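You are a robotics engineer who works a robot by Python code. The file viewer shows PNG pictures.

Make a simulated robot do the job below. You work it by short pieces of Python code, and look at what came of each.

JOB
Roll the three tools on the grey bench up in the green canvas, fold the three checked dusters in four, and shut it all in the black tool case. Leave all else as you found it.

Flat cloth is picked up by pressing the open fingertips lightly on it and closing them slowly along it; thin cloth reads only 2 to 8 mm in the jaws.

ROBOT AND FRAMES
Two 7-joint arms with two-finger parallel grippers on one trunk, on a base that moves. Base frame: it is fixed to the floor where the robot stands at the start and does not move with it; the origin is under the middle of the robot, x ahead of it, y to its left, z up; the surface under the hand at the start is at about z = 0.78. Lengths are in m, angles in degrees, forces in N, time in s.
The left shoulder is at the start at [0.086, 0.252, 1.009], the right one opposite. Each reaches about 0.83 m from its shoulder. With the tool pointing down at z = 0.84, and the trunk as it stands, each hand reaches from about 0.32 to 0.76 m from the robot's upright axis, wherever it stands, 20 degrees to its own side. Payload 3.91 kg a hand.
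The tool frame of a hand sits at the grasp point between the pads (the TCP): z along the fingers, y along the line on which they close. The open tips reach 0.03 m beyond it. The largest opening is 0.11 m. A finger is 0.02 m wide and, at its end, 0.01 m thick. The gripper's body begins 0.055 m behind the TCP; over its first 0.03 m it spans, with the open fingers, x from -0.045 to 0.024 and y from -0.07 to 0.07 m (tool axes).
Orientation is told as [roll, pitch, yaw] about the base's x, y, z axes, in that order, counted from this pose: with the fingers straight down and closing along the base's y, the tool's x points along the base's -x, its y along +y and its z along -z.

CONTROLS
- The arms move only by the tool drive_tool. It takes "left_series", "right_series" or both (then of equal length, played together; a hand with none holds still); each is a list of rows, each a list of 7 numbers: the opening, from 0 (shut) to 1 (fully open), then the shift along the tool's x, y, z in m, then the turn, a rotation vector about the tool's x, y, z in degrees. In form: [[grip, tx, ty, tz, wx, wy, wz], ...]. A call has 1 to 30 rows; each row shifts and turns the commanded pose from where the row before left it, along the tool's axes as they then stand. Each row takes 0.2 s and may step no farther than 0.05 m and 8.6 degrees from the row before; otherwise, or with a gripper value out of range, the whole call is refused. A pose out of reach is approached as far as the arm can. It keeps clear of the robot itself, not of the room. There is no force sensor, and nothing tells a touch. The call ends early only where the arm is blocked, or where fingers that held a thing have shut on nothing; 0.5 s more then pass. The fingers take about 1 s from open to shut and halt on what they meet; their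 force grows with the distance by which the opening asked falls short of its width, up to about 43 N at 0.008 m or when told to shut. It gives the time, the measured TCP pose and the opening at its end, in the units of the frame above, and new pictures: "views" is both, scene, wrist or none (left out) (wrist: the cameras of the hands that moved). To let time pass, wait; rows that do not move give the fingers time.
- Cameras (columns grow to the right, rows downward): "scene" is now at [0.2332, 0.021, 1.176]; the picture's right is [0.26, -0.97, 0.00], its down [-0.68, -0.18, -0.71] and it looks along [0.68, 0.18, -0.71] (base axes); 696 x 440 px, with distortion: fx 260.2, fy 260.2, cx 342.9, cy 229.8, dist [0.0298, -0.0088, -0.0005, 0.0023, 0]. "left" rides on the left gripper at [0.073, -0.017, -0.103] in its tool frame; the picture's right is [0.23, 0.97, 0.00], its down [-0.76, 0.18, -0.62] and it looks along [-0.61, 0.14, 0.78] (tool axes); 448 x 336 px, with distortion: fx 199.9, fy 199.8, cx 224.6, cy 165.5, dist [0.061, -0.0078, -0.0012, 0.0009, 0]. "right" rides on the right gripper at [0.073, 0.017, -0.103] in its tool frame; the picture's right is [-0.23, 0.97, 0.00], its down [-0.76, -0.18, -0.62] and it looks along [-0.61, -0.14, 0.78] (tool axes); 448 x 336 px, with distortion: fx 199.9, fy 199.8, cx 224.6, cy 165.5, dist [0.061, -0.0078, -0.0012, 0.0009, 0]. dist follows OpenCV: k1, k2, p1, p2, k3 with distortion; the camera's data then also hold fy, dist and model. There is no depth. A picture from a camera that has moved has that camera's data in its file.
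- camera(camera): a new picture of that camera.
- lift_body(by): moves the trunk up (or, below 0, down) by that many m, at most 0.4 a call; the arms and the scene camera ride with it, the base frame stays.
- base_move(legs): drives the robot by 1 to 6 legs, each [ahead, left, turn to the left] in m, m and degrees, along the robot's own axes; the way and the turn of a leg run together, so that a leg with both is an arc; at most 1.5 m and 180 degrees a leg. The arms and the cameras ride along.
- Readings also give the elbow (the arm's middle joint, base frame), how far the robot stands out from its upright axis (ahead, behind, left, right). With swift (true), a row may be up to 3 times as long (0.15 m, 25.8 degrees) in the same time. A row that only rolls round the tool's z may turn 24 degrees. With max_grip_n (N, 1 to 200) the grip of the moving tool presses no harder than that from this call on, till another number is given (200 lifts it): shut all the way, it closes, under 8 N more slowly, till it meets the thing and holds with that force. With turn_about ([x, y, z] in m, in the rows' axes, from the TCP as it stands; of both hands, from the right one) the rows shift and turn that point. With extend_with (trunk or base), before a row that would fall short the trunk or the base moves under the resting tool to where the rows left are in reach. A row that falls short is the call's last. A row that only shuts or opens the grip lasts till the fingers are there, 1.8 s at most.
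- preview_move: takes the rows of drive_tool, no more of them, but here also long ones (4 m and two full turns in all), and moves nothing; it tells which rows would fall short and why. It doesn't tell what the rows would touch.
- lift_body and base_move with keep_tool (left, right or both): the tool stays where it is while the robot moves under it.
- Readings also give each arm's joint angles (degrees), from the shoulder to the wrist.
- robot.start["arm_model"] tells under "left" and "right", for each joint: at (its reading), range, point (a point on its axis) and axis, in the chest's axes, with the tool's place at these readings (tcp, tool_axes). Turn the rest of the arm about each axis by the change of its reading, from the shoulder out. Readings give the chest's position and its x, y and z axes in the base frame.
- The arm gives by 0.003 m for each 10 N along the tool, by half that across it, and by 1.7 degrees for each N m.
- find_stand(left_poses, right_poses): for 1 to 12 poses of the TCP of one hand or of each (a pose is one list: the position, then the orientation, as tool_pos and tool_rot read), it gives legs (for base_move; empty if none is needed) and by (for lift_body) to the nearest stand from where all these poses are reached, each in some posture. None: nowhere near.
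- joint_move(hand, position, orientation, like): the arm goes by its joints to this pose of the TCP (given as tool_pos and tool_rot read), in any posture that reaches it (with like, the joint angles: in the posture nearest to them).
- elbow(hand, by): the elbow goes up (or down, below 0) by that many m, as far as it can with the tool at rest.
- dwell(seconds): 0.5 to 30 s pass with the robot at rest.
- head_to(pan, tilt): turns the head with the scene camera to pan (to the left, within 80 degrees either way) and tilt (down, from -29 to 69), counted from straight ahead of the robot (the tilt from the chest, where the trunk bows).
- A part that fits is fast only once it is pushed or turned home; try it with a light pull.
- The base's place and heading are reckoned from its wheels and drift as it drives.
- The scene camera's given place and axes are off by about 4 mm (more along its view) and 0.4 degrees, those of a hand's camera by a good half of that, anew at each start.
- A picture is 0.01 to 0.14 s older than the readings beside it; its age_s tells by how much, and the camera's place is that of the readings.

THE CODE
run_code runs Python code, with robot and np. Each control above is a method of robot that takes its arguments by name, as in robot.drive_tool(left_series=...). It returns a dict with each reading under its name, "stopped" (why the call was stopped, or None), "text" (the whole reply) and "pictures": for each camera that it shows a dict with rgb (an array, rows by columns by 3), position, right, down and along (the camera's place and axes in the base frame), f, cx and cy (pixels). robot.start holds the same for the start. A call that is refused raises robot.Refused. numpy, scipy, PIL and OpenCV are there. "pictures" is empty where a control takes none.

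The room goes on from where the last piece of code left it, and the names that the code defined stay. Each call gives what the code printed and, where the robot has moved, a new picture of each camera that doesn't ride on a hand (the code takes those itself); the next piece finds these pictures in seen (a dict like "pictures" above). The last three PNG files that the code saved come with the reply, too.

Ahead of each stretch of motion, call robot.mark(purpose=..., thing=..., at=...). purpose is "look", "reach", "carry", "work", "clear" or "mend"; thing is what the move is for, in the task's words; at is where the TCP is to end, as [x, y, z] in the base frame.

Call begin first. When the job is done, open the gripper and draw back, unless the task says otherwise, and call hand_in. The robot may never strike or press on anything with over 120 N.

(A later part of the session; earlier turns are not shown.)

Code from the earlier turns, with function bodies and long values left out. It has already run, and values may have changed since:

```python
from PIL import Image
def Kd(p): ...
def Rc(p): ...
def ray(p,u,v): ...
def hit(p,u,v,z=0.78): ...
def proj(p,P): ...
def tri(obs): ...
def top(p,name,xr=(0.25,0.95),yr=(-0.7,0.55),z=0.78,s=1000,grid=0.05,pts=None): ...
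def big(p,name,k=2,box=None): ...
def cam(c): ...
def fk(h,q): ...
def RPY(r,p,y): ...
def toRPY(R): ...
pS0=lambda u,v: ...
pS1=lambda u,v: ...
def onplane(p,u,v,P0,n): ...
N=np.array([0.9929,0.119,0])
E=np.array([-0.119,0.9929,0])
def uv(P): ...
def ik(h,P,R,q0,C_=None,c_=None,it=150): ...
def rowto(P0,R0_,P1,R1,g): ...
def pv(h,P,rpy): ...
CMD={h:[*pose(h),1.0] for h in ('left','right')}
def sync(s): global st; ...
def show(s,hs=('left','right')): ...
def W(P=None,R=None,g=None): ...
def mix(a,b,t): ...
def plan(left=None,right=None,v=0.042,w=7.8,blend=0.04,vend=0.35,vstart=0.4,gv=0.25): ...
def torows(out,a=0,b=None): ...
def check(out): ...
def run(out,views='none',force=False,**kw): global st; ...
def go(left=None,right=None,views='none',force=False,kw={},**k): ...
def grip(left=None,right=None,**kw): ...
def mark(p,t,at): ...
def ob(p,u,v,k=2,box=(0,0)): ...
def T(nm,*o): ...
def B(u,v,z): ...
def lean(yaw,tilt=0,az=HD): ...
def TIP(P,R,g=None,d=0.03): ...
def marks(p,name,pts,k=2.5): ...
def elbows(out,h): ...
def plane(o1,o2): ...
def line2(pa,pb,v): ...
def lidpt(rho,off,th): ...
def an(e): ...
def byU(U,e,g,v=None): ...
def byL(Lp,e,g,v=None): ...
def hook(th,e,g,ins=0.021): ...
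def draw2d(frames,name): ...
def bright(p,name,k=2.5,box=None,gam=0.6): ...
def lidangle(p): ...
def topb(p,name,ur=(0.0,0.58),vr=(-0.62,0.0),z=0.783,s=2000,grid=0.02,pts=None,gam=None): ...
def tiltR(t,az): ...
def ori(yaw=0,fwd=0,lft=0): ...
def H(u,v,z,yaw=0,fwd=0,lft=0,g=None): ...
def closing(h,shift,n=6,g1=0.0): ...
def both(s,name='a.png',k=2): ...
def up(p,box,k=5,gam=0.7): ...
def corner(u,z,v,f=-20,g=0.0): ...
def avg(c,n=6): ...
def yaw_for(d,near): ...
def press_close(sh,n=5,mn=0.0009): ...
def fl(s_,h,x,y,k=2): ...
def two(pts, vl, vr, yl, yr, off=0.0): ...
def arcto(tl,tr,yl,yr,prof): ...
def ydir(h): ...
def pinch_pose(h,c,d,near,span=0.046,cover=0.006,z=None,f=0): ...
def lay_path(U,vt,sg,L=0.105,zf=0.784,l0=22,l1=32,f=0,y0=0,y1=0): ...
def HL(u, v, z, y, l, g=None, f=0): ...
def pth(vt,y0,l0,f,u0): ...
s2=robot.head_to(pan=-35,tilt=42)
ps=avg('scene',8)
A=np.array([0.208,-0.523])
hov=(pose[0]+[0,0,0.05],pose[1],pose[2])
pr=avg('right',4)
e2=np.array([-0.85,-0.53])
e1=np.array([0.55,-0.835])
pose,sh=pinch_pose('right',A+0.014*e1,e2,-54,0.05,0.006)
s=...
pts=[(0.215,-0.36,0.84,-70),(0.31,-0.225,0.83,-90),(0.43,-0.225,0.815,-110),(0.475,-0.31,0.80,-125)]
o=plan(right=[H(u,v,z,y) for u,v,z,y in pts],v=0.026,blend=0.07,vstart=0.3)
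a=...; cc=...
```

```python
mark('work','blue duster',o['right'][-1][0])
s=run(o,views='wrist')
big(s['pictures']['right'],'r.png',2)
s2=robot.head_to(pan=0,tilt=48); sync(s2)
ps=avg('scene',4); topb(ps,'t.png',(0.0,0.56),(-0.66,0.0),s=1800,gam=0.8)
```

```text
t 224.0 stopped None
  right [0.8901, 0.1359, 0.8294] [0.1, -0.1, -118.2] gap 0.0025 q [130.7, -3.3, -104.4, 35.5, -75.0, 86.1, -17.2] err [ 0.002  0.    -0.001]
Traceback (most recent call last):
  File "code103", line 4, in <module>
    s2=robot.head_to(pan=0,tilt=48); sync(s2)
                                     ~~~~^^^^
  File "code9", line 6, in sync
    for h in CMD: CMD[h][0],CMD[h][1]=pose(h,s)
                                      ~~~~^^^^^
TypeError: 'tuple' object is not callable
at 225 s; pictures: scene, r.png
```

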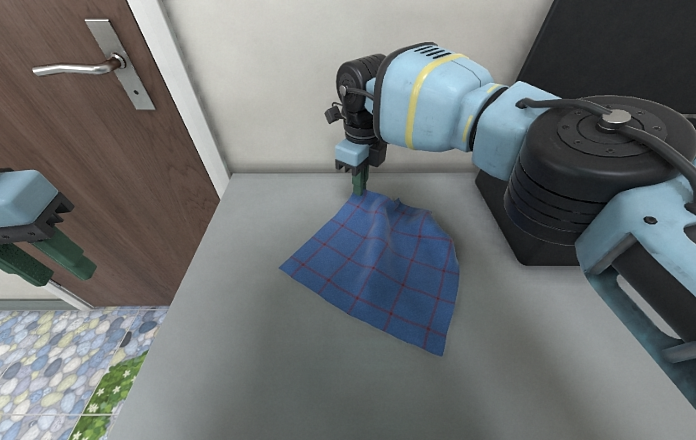

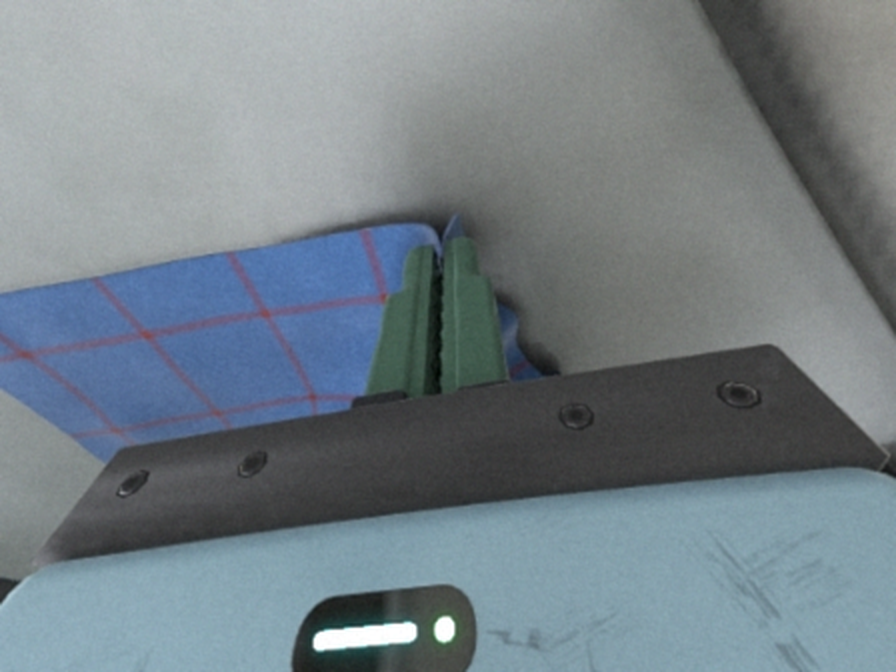

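```python
def pose(h,s): return np.array(s[h+'_tool_pos'],float),RPY(*s[h+'_tool_rot'])
st=s2
ps=avg('scene',6); topb(ps,'t.png',(0.08,0.56),(-0.58,-0.06),s=2200,gam=0.7)
print(uv(CMD['right'][0]),uv(s2['right_tool_pos']))
```

```text
[ 0.475 -0.31   0.83 ] [ 0.477 -0.31   0.83 ]
at 225 s; pictures: t.png
```

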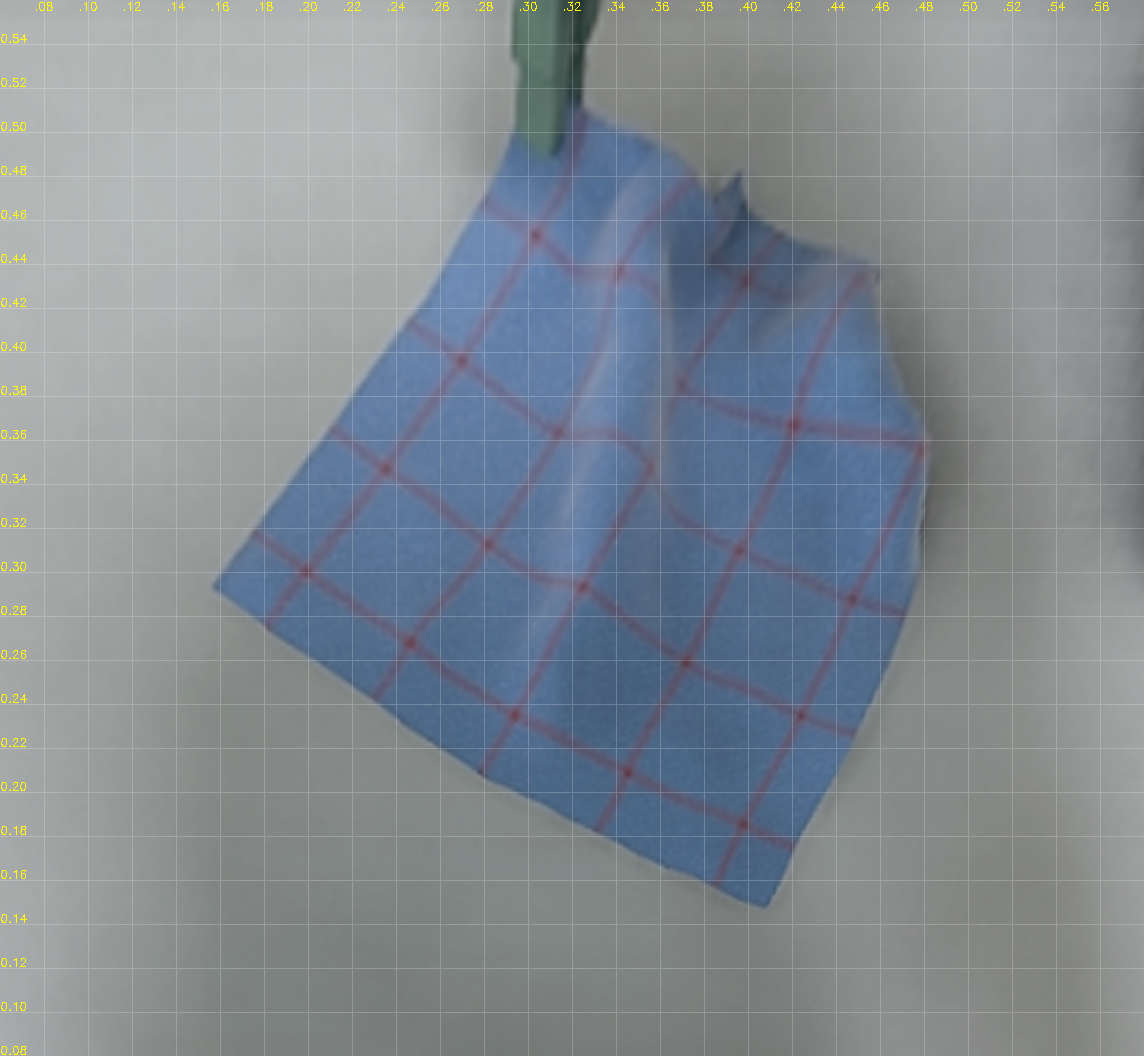

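```python
Bc=np.array([0.294,-0.157]); d1=np.array([0.81,-0.585]); n1=np.array([-0.545,-0.838])
pp,sh=pinch_pose('left',Bc+0.014*n1,d1,54,0.05,0.006)
hov=(pp[0]+[0,0,0.04],pp[1],pp[2])
mark('reach','blue duster',pp[0])
s=go(left=[H(0.295,-0.15,0.86,48,g=0.45),hov],views='wrist')
pl=avg('left',4); big(pl,'l.png',2)
topb(pl,'t.png',(0.22,0.42),(-0.32,-0.10),z=0.783,s=4000,gam=0.8,pts=[Bc,uv(pp[0])[:2]])
```

```text
t 227.8 stopped None
  left [0.7107, 0.2377, 0.8507] [0.2, -0.1, 60.7] gap 0.0505 q [134.4, 25.5, -96.4, 99.6, -82.2, 86.4, -52.8] err [-0.001 -0.001 -0.   ]
at 228 s; pictures: scene, l.png, t.png
```

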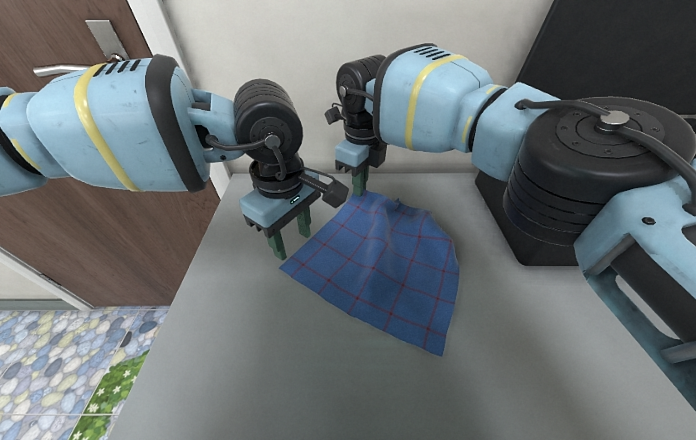

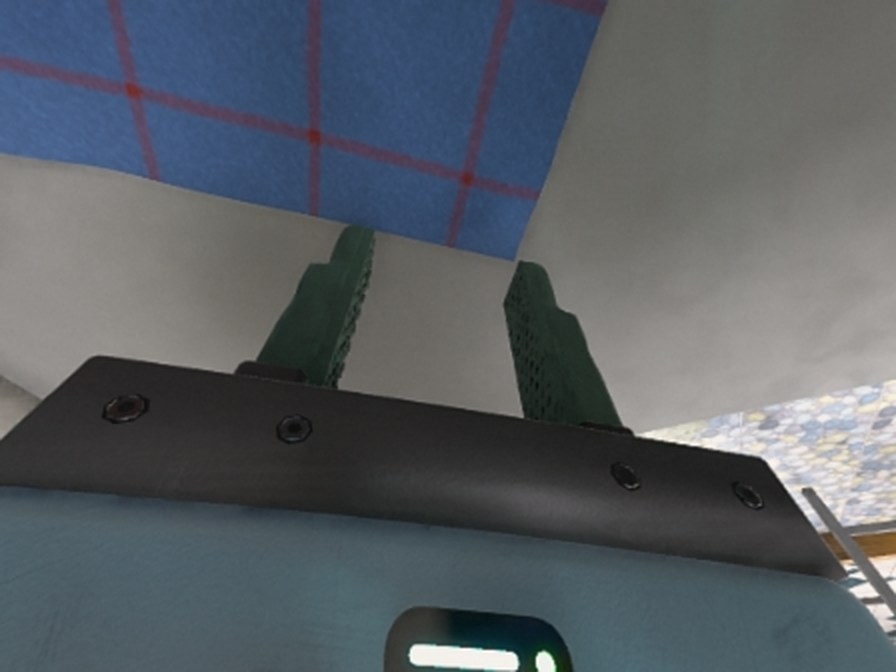

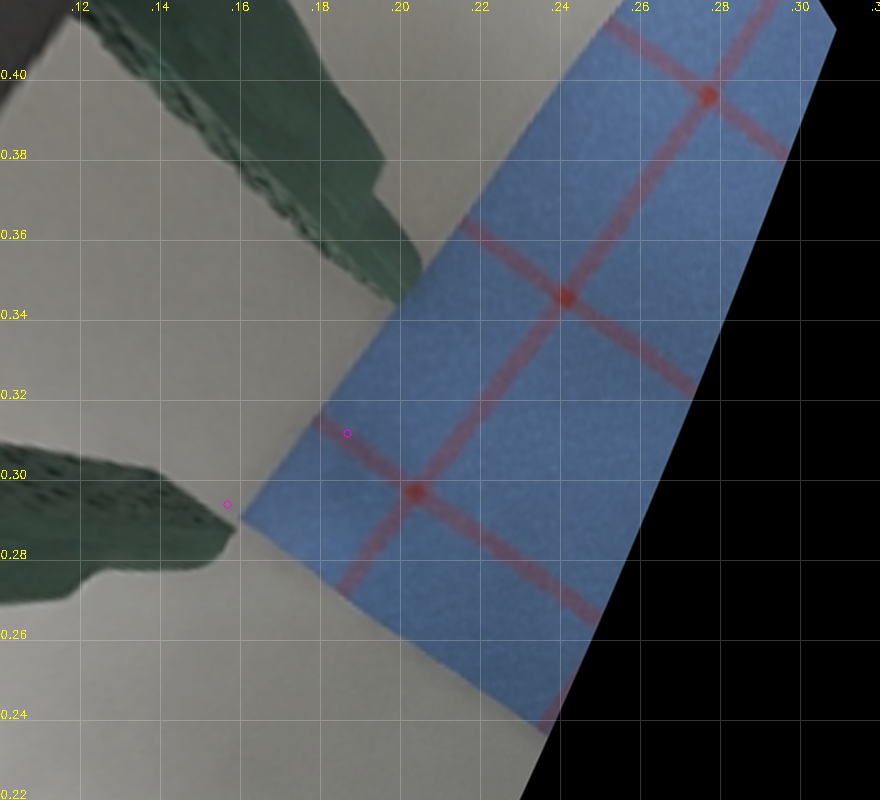

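```python
Bc=np.array([0.2905,-0.160])
pp,sh=pinch_pose('left',Bc+0.014*n1,d1,54,0.05,0.007)
s=go(left=[(pp[0]+[0,0,0.012],pp[1],pp[2]),pp],vend=0.15,blend=0.005)
mark('work','blue duster',pp[0]+sh)
s=press_close({'left':sh},10)
big(s['pictures']['left'],'l0.png',2)
if s['left_finger_gap']>0.0015:
    s=go(left=[(CMD['left'][0]+0.004*(d1[0]*N+d1[1]*E)+[0,0,0.022],None,None)],views='wrist',v=0.012,vstart=0.3)
    big(s['pictures']['left'],'l.png',2)
print(uv(CMD['left'][0]),uv(CMD['right'][0]),np.linalg.norm(CMD['left'][0]-CMD['right'][0]))
```

```text
t 228.8 stopped None
  left [0.7082, 0.2336, 0.814] [-0.2, -0.1, 60.6] gap 0.0505 q [130.9, 25.0, -98.2, 100.4, -86.1, 83.3, -51.6] err [-0.001 -0.001  0.003]
t 231.2 stopped None
  left [0.73, 0.222, 0.8139] [0.0, 0.1, 60.5] gap 0.0025 q [130.3, 21.6, -97.7, 94.0, -85.6, 83.8, -54.6] err [-0.001 -0.001  0.003]
t 232.4 stopped None
  left [0.7336, 0.2195, 0.8331] [0.0, 0.0, 60.4] gap 0.0025 q [131.8, 21.0, -96.4, 92.9, -84.0, 85.7, -55.1] err [-0.001 -0.001  0.   ]
[ 0.332 -0.207  0.833] [ 0.475 -0.31   0.83 ] 0.17574082336032182
at 232 s; pictures: scene, l0.png, l.png
```

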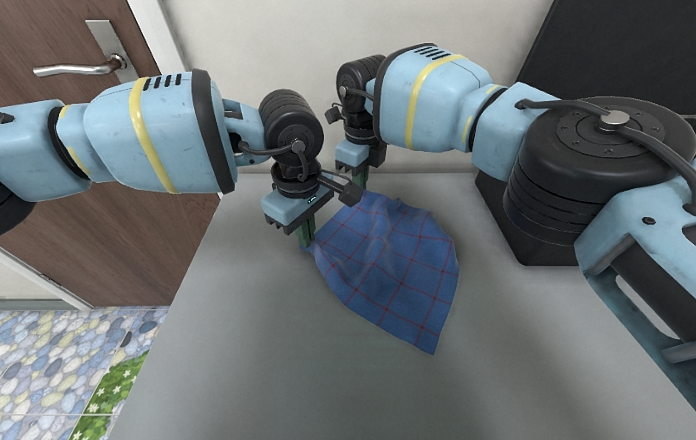

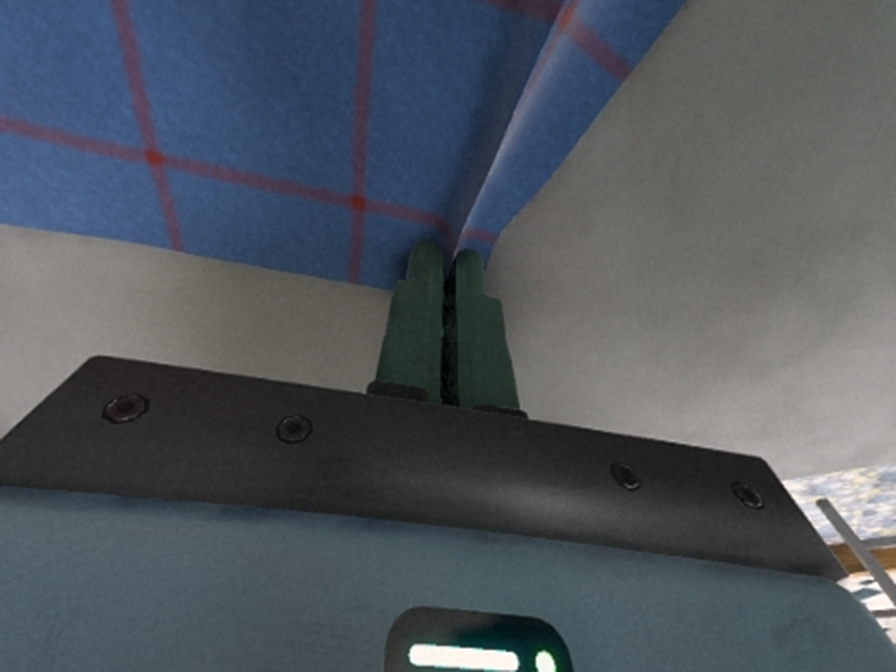

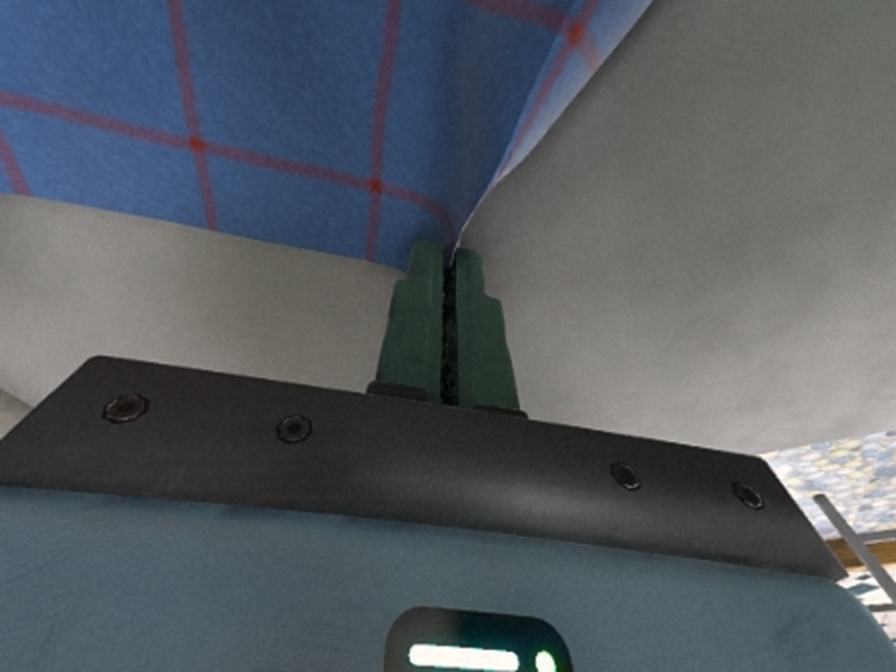

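```python
def pair(uc,vc,z,th=0,f=0,sep=0.172,yr=-180):
    # th: turn of the held edge from square (deg, + = ccw); left at +y
    y=np.array([-np.sin(np.radians(th)),np.cos(np.radians(th))])*sep/2
    return H(uc+y[0],vc+y[1],z,th,f),H(uc-y[0],vc-y[1],z,yr+th,f)
def pairs(L,**k):
    q=[pair(*a,**k) for a in L]; return dict(left=[a for a,b in q],right=[b for a,b in q])
K=pairs([(0.405,-0.262,0.86,45,0),(0.41,-0.268,0.93,28,5),(0.43,-0.274,1.01,10,14),(0.455,-0.277,1.085,0,24)])
o=plan(**K,v=0.028,vstart=0.3); print(len(o['left']),check(o)[:300])
print([round(float(np.linalg.norm((a[0]+0.03*a[1][:,2])-(b[0]+0.03*b[1][:,2]))),3) for a,b in zip(o['left'],o['right'])])
K2=pairs([(0.405,-0.262,0.86,45,0),(0.41,-0.268,0.93,28,5),(0.43,-0.274,1.01,10,14),(0.455,-0.277,1.085,0,24),(0.465,-0.277,1.052,0,24),(0.43,-0.277,1.02,0,24),(0.36,-0.277,0.96,0,20),(0.285,-0.277,0.90,0,10),(0.33,-0.277,0.878,0,0),(0.41,-0.277,0.83,0,0),(0.41,-0.277,0.79,0,0)])
o2=plan(**K2,v=0.04); print(check(o2)[:400])
```

```text
13 every row is in reach
[0.175, 0.173, 0.171, 0.17, 0.17, 0.17, 0.17, 0.17, 0.171, 0.171, 0.171, 0.172, 0.172]
every row is in reach
at 232 s; pictures: scene
```

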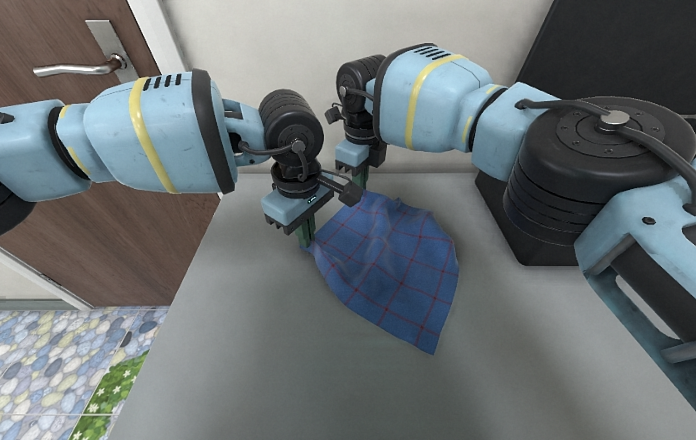

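```python
mark('work','blue duster',o['right'][-1][0])
s=run(o,views='wrist')
both(s,'a.png')
ps=avg('scene',4); big(ps,'s.png',3,(170,0,520,330))
```

```text
t 235.5 stopped None
  left [0.8416, 0.2485, 1.1119] [0.0, -23.7, 6.5] gap 0.0025 q [153.0, 12.1, -86.1, 61.7, -88.5, 95.9, -130.6] err [-0.001 -0.002 -0.001]
  right [0.8647, 0.0798, 1.1122] [0.1, 23.9, -173.4] gap 0.0025 q [158.1, 13.7, -96.2, 62.6, -80.5, 90.7, 48.7] err [ 0.002  0.001 -0.   ]
at 237 s; pictures: scene, a.png, s.png
```

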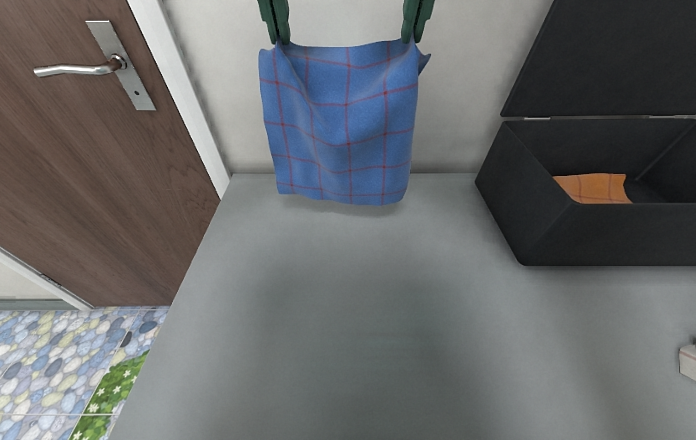

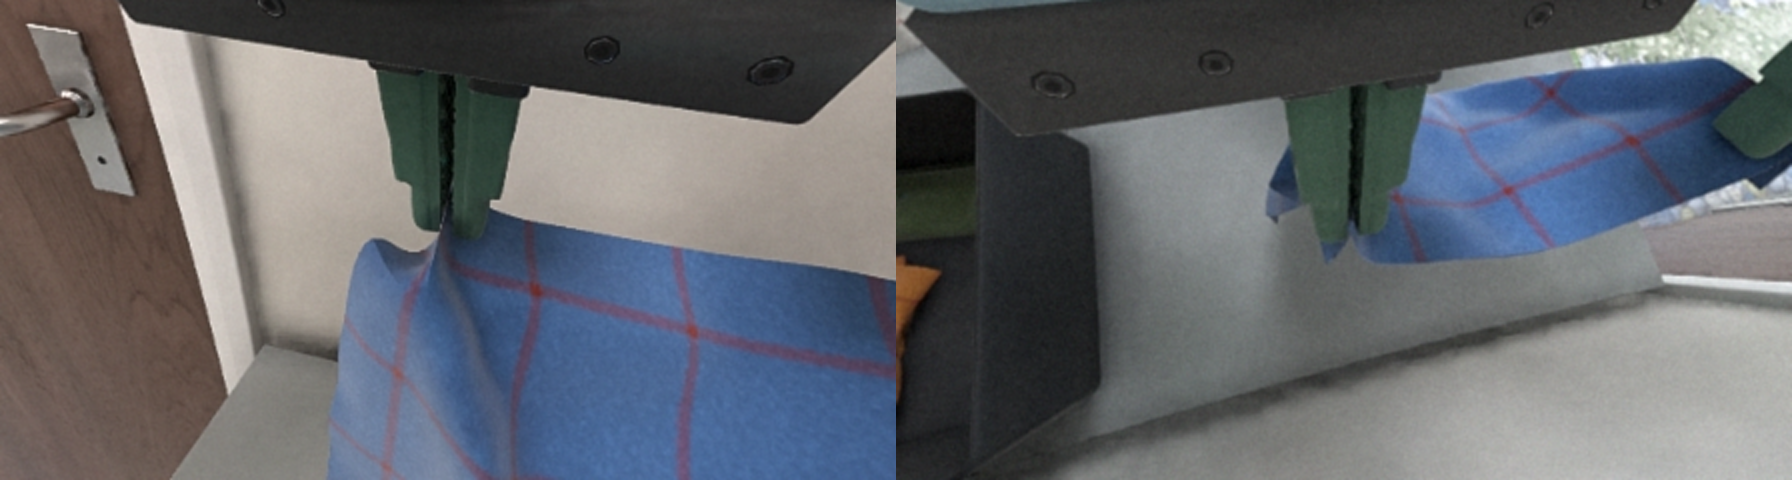

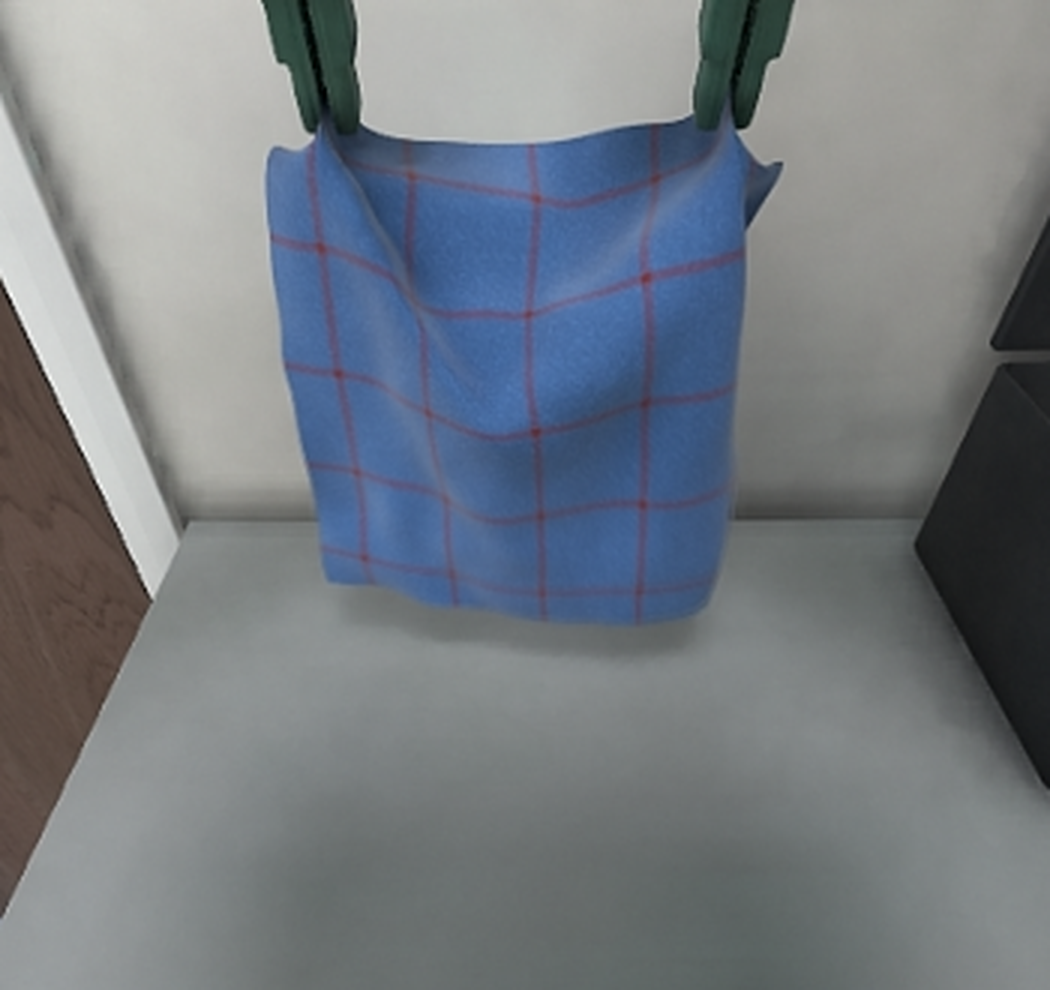

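```python
pr=avg('right',5); pl=avg('left',3)
Image.fromarray(up(pr,(100,40,330,220),5,0.7)[::-1,::-1]).save('r.png')
Image.fromarray(up(ps,(370,20,460,220),5,0.7)).save('s.png')
for px in [(328,582),(543,620),(700,612)]:
    p_,x,y=ob(ps,*px,3,(170,0)); print([np.round(uv(hit(p_,x,y,z)),3) for z in (0.80,0.81)])
```

```text
[array([ 0.476, -0.131,  0.8  ]), array([ 0.464, -0.134,  0.81 ])]
[array([ 0.435, -0.288,  0.8  ]), array([ 0.425, -0.287,  0.81 ])]
[array([ 0.443, -0.398,  0.8  ]), array([ 0.432, -0.395,  0.81 ])]
at 240 s; pictures: r.png, s.png
```

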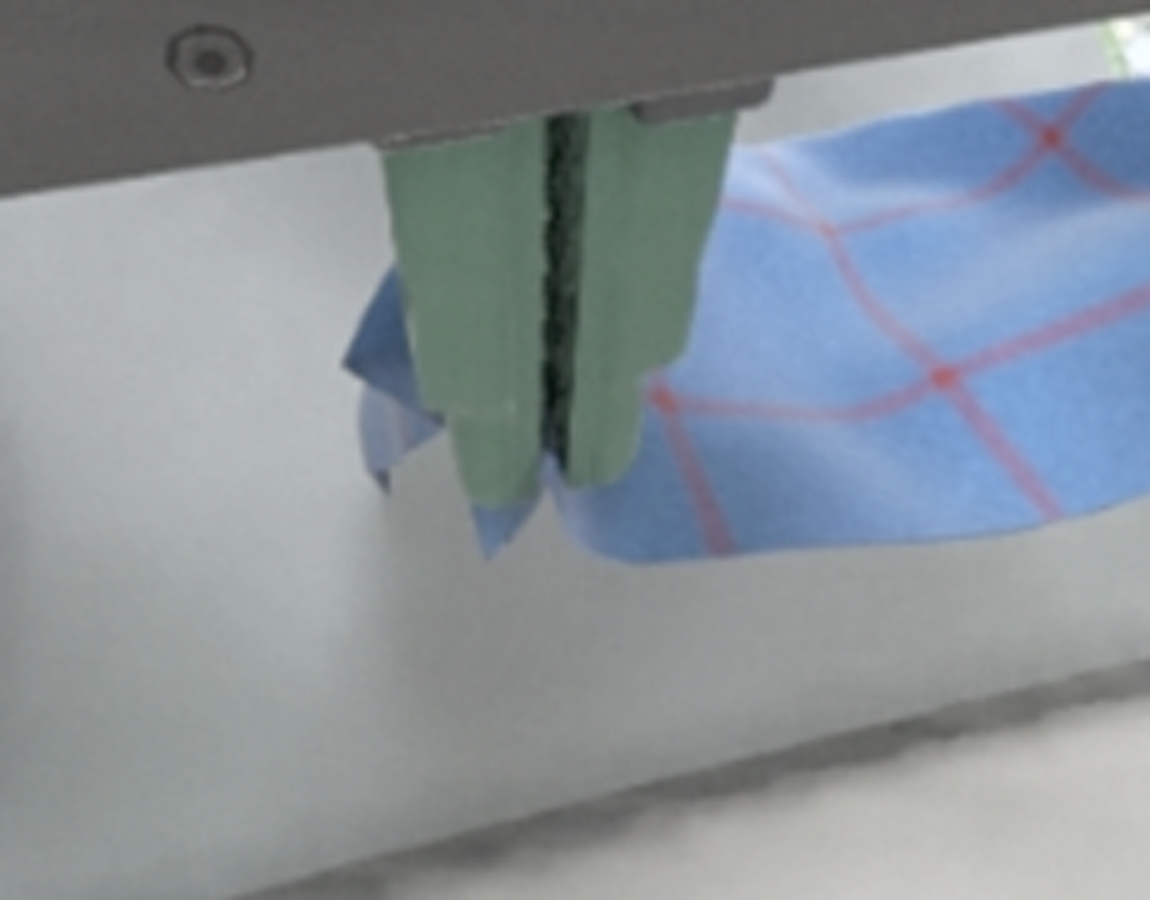

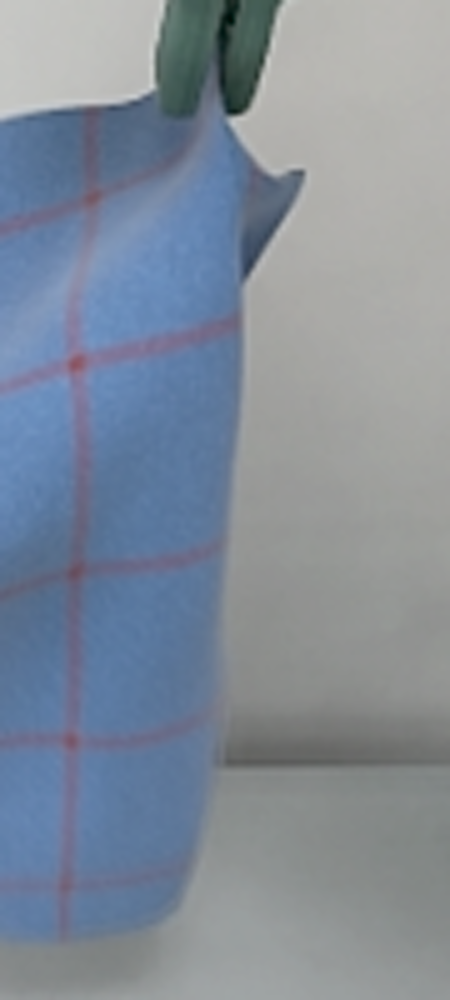

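```python
K=pairs([(0.452,-0.277,1.058,0,24),(0.425,-0.277,1.022,0,24),(0.36,-0.277,0.96,0,20),(0.29,-0.277,0.902,0,10)])
o=plan(**K,v=0.022,vstart=0.3,blend=0.02)
mark('work','blue duster',o['right'][-1][0])
s=run(o,views='wrist')
both(s,'a.png')
ps=avg('scene',4); big(ps,'s.png',3,(170,60,520,360))
```

```text
t 242.5 stopped None
  left [0.6839, 0.231, 0.9306] [-0.1, -10.0, 6.6] gap 0.0025 q [142.0, 27.7, -90.2, 109.8, -83.3, 90.5, -98.3] err [-0.002 -0.    -0.001]
  right [0.707, 0.0612, 0.9313] [0.1, 10.0, -173.3] gap 0.0025 q [147.0, 29.2, -96.2, 110.3, -80.5, 86.3, 80.5] err [ 0.001  0.001 -0.   ]
at 243 s; pictures: scene, a.png, s.png
```

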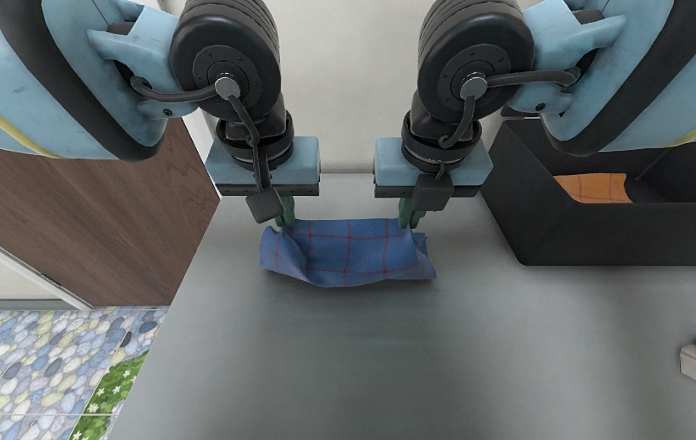

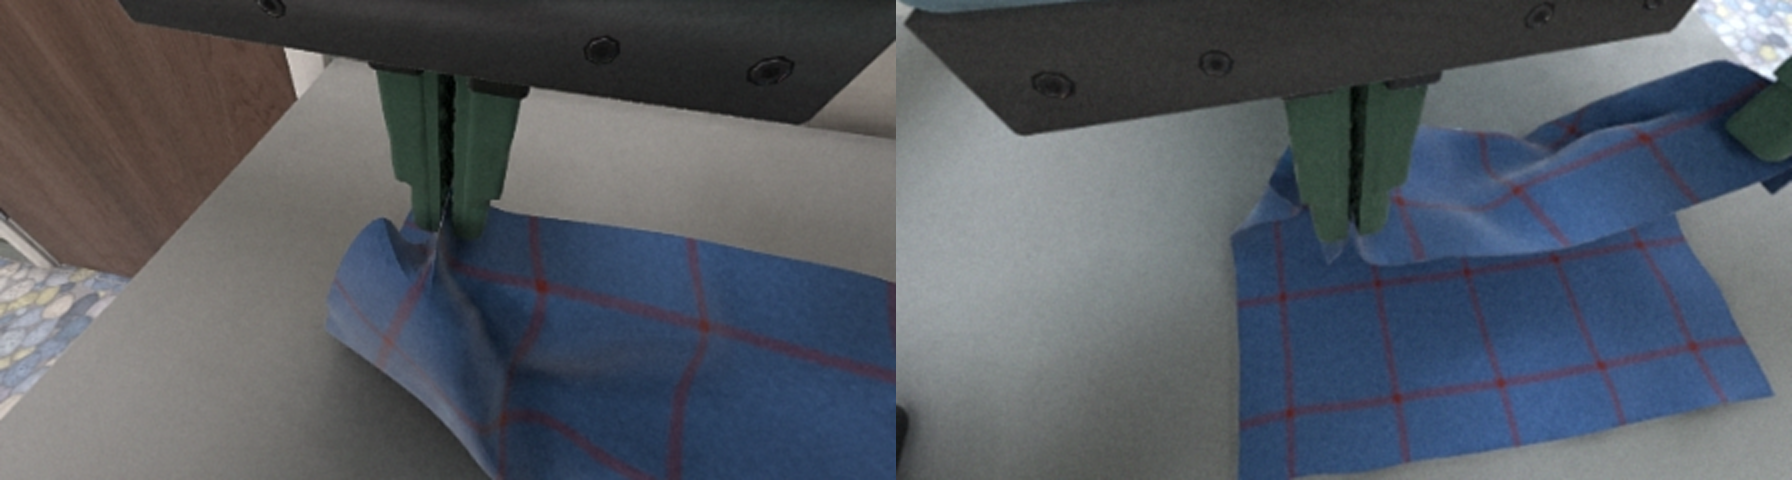

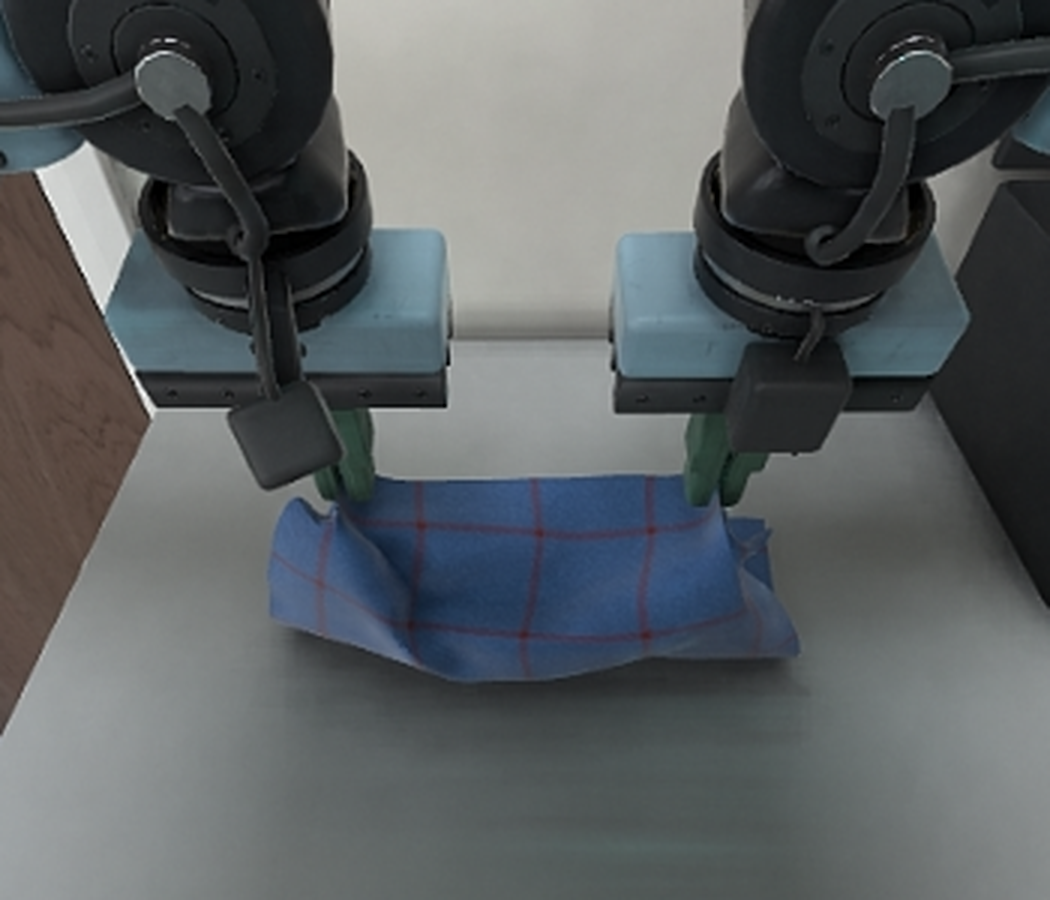

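```python
pr=avg('right',5)
topb(pr,'t.png',(0.22,0.48),(-0.48,-0.10),z=0.783,s=3000,gam=0.7)
topb(ps,'t2.png',(0.22,0.48),(-0.48,-0.10),z=0.783,s=3000,gam=0.7)
```

```text
at 243 s; pictures: t.png, t2.png
```

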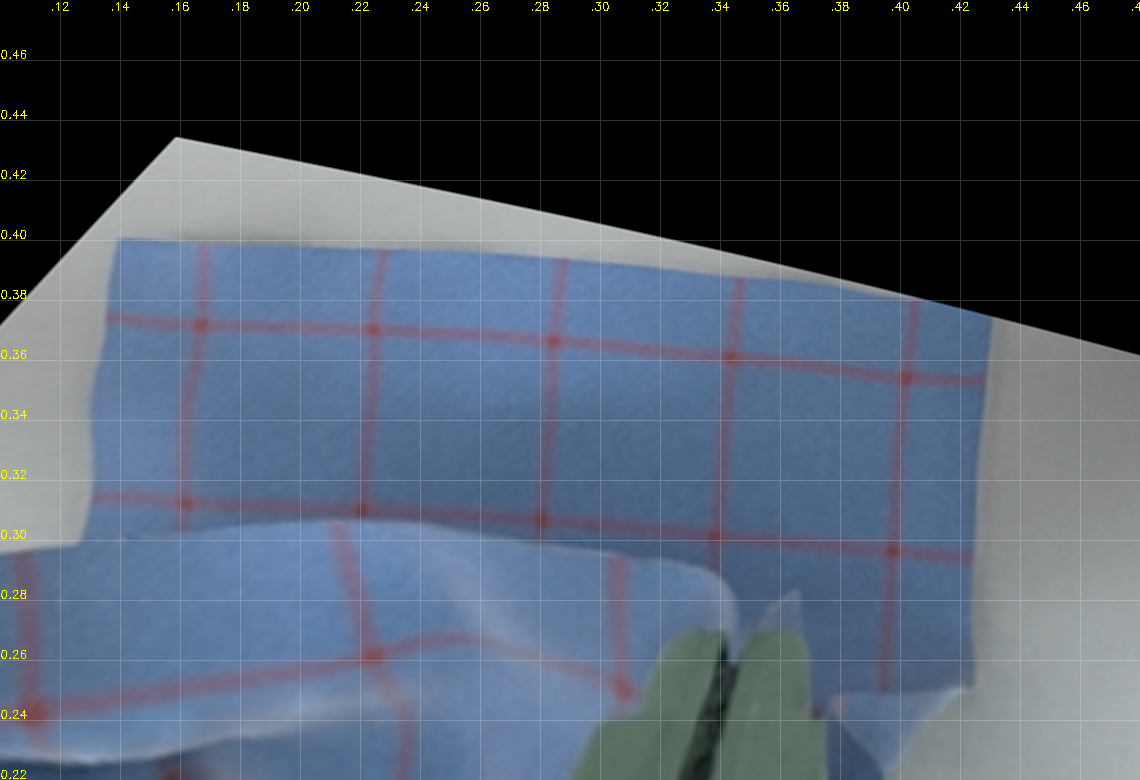

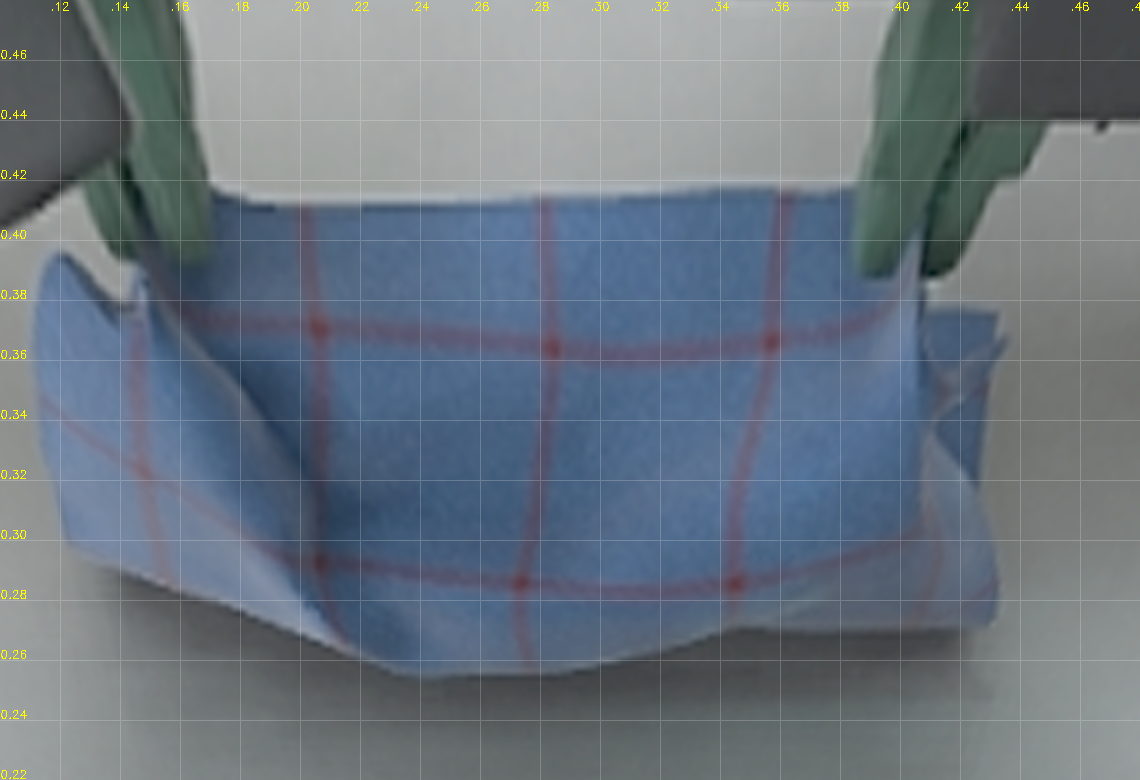

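```python
th=-4.7; nf=np.array([0.997,-0.082]); tm=np.array([0.379,-0.286])
K=pairs([(*(tm+d*nf),z,t_,f) for d,z,t_,f in [(-0.08,0.882,-2,4),(-0.043,0.858,-4,0),(0.0,0.832,th,0),(0.001,0.795,th,0)]])
o=plan(**K,v=0.018,vstart=0.3,blend=0.015,vend=0.25)
mark('work','blue duster',o['right'][-1][0])
s=run(o,views='wrist')
both(s,'a.png')
ps=avg('scene',4); topb(ps,'t2.png',(0.20,0.46),(-0.48,-0.10),z=0.783,s=3000,gam=0.7)
```

```text
t 245.7 stopped None
  left [0.7875, 0.2317, 0.8279] [-0.4, -0.1, 1.9] gap 0.0025 q [129.6, 17.5, -95.4, 78.7, -84.9, 86.4, -124.1] err [-0.001 -0.002  0.003]
  right [0.7954, 0.0622, 0.825] [0.1, 0.1, -178.1] gap 0.0025 q [133.9, 22.8, -101.9, 85.4, -81.4, 82.2, 66.2] err [ 0.001 -0.    -0.   ]
at 246 s; pictures: scene, a.png, t2.png
```

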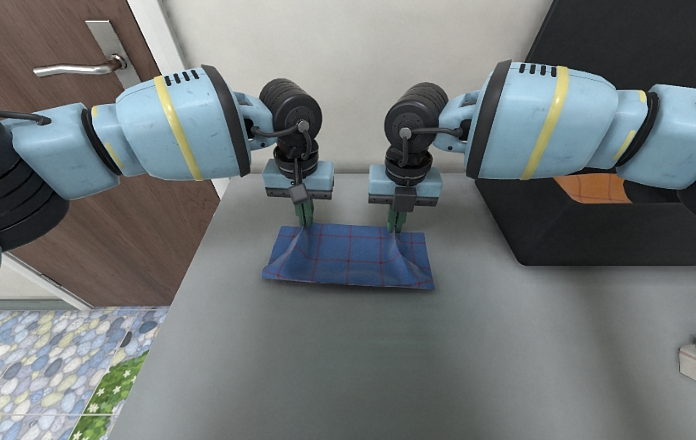

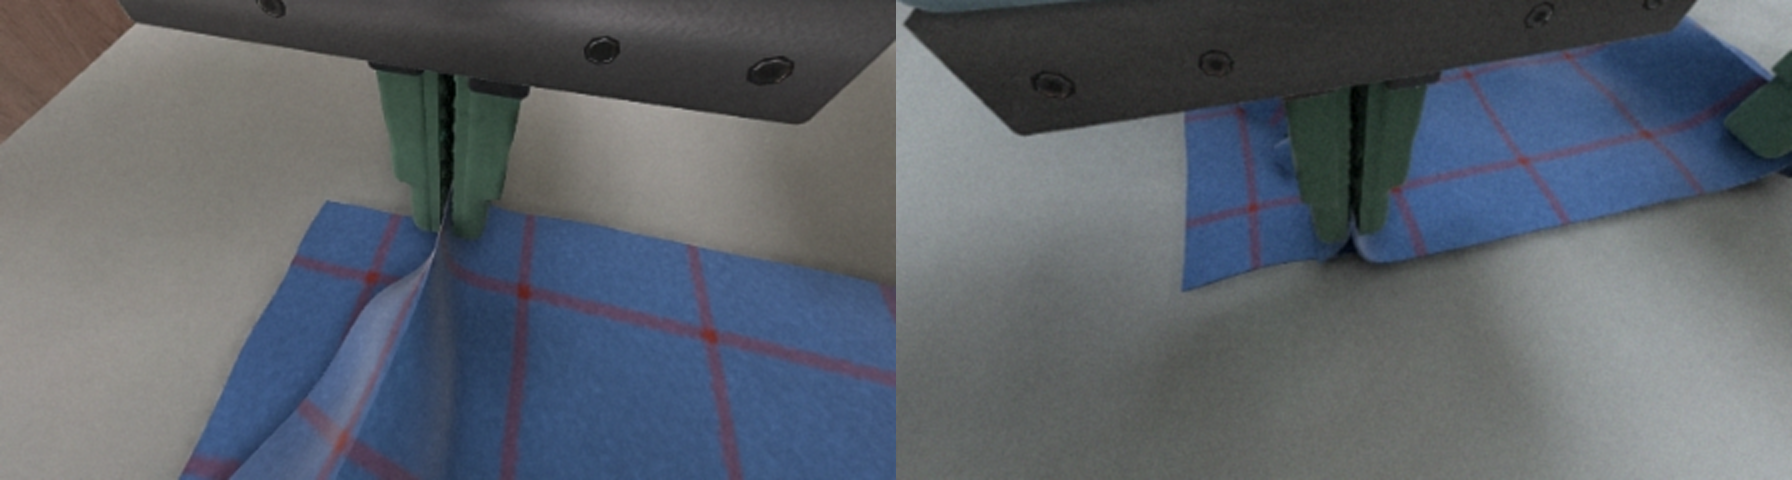

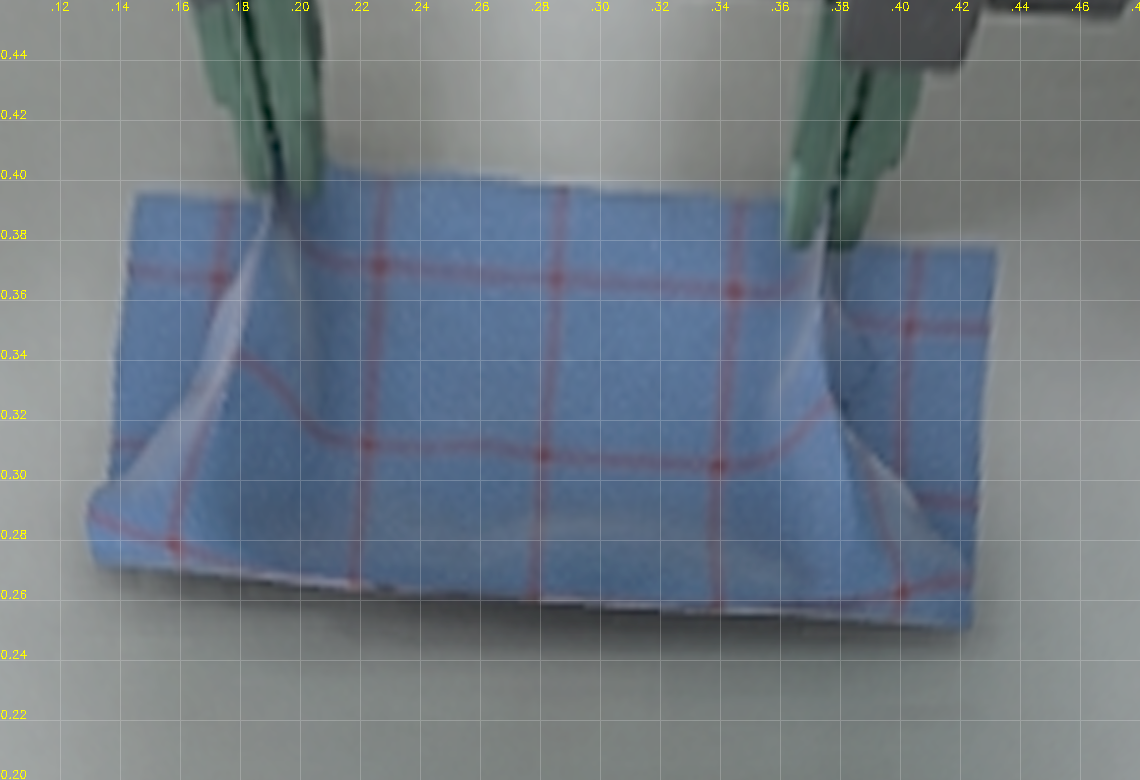

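```python
g1=0.013/0.11
def wg(p,g): return (p[0],p[1],g)
a0=pair(*tm,0.7915,th); a1=pair(*tm,0.7905,th,sep=0.172+0.10); a2=pair(*tm,0.83,th,sep=0.172+0.125)
mark('work','blue duster',a1[1][0])
s=go(left=[wg(a0[0],g1)],right=[wg(a0[1],g1)],gv=0.06)
mid=np.array([0.322,-0.284])
Lp=[a1[0],a2[0],H(0.33,-0.04,0.88,5,g=0.33)]
Rp=[a1[1],a2[1],H(mid[0],mid[1]-0.02,0.845,-180+th,g=0.95)]
o=plan(left=Lp[:1],right=Rp[:1],v=0.015,vstart=0.4,vend=0.8)
s=run(o)
mark('clear','blue duster',Rp[-1][0])
s=go(left=Lp[1:],right=Rp[1:],views='wrist',blend=0.02)
ps=avg('scene',4); topb(ps,'t2.png',(0.20,0.46),(-0.48,-0.10),z=0.783,s=3000,gam=0.7)
pr=avg('right',4); topb(pr,'t.png',(0.20,0.46),(-0.48,-0.10),z=0.785,s=3000,gam=0.7)
```

```text
t 246.8 stopped None
  left [0.7859, 0.2329, 0.8211] [-0.1, -0.1, 2.0] gap 0.0127 q [129.1, 17.6, -95.8, 79.2, -85.5, 86.1, -123.7] err [-0.001 -0.001 -0.   ]
  right [0.7946, 0.0623, 0.8214] [0.0, 0.2, -178.1] gap 0.0135 q [133.7, 22.9, -102.1, 85.8, -81.7, 81.9, 66.5] err [ 0.001  0.    -0.   ]
t 248.2 stopped None
  left [0.7844, 0.2826, 0.8206] [-0.1, -0.2, 1.9] gap 0.0127 q [129.1, 24.5, -95.7, 82.6, -86.1, 86.2, -127.1] err [-0.001 -0.001  0.   ]
  right [0.797, 0.0128, 0.8205] [0.1, 0.2, -178.0] gap 0.0135 q [133.9, 30.5, -102.4, 90.5, -82.8, 82.0, 63.7] err [0.002 0.001 0.   ]
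t 249.9 stopped None
  left [0.7128, 0.3858, 0.9096] [-0.1, 0.3, 11.4] gap 0.0357 q [138.1, 45.1, -92.2, 100.6, -79.5, 95.2, -119.7] err [ 0.    -0.001 -0.   ]
  right [0.7371, 0.1236, 0.8752] [0.0, 0.0, -178.1] gap 0.1045 q [138.9, 16.4, -98.6, 90.8, -76.8, 85.2, 77.8] err [0.001 0.    0.   ]
at 250 s; pictures: scene, t2.png, t.png
```

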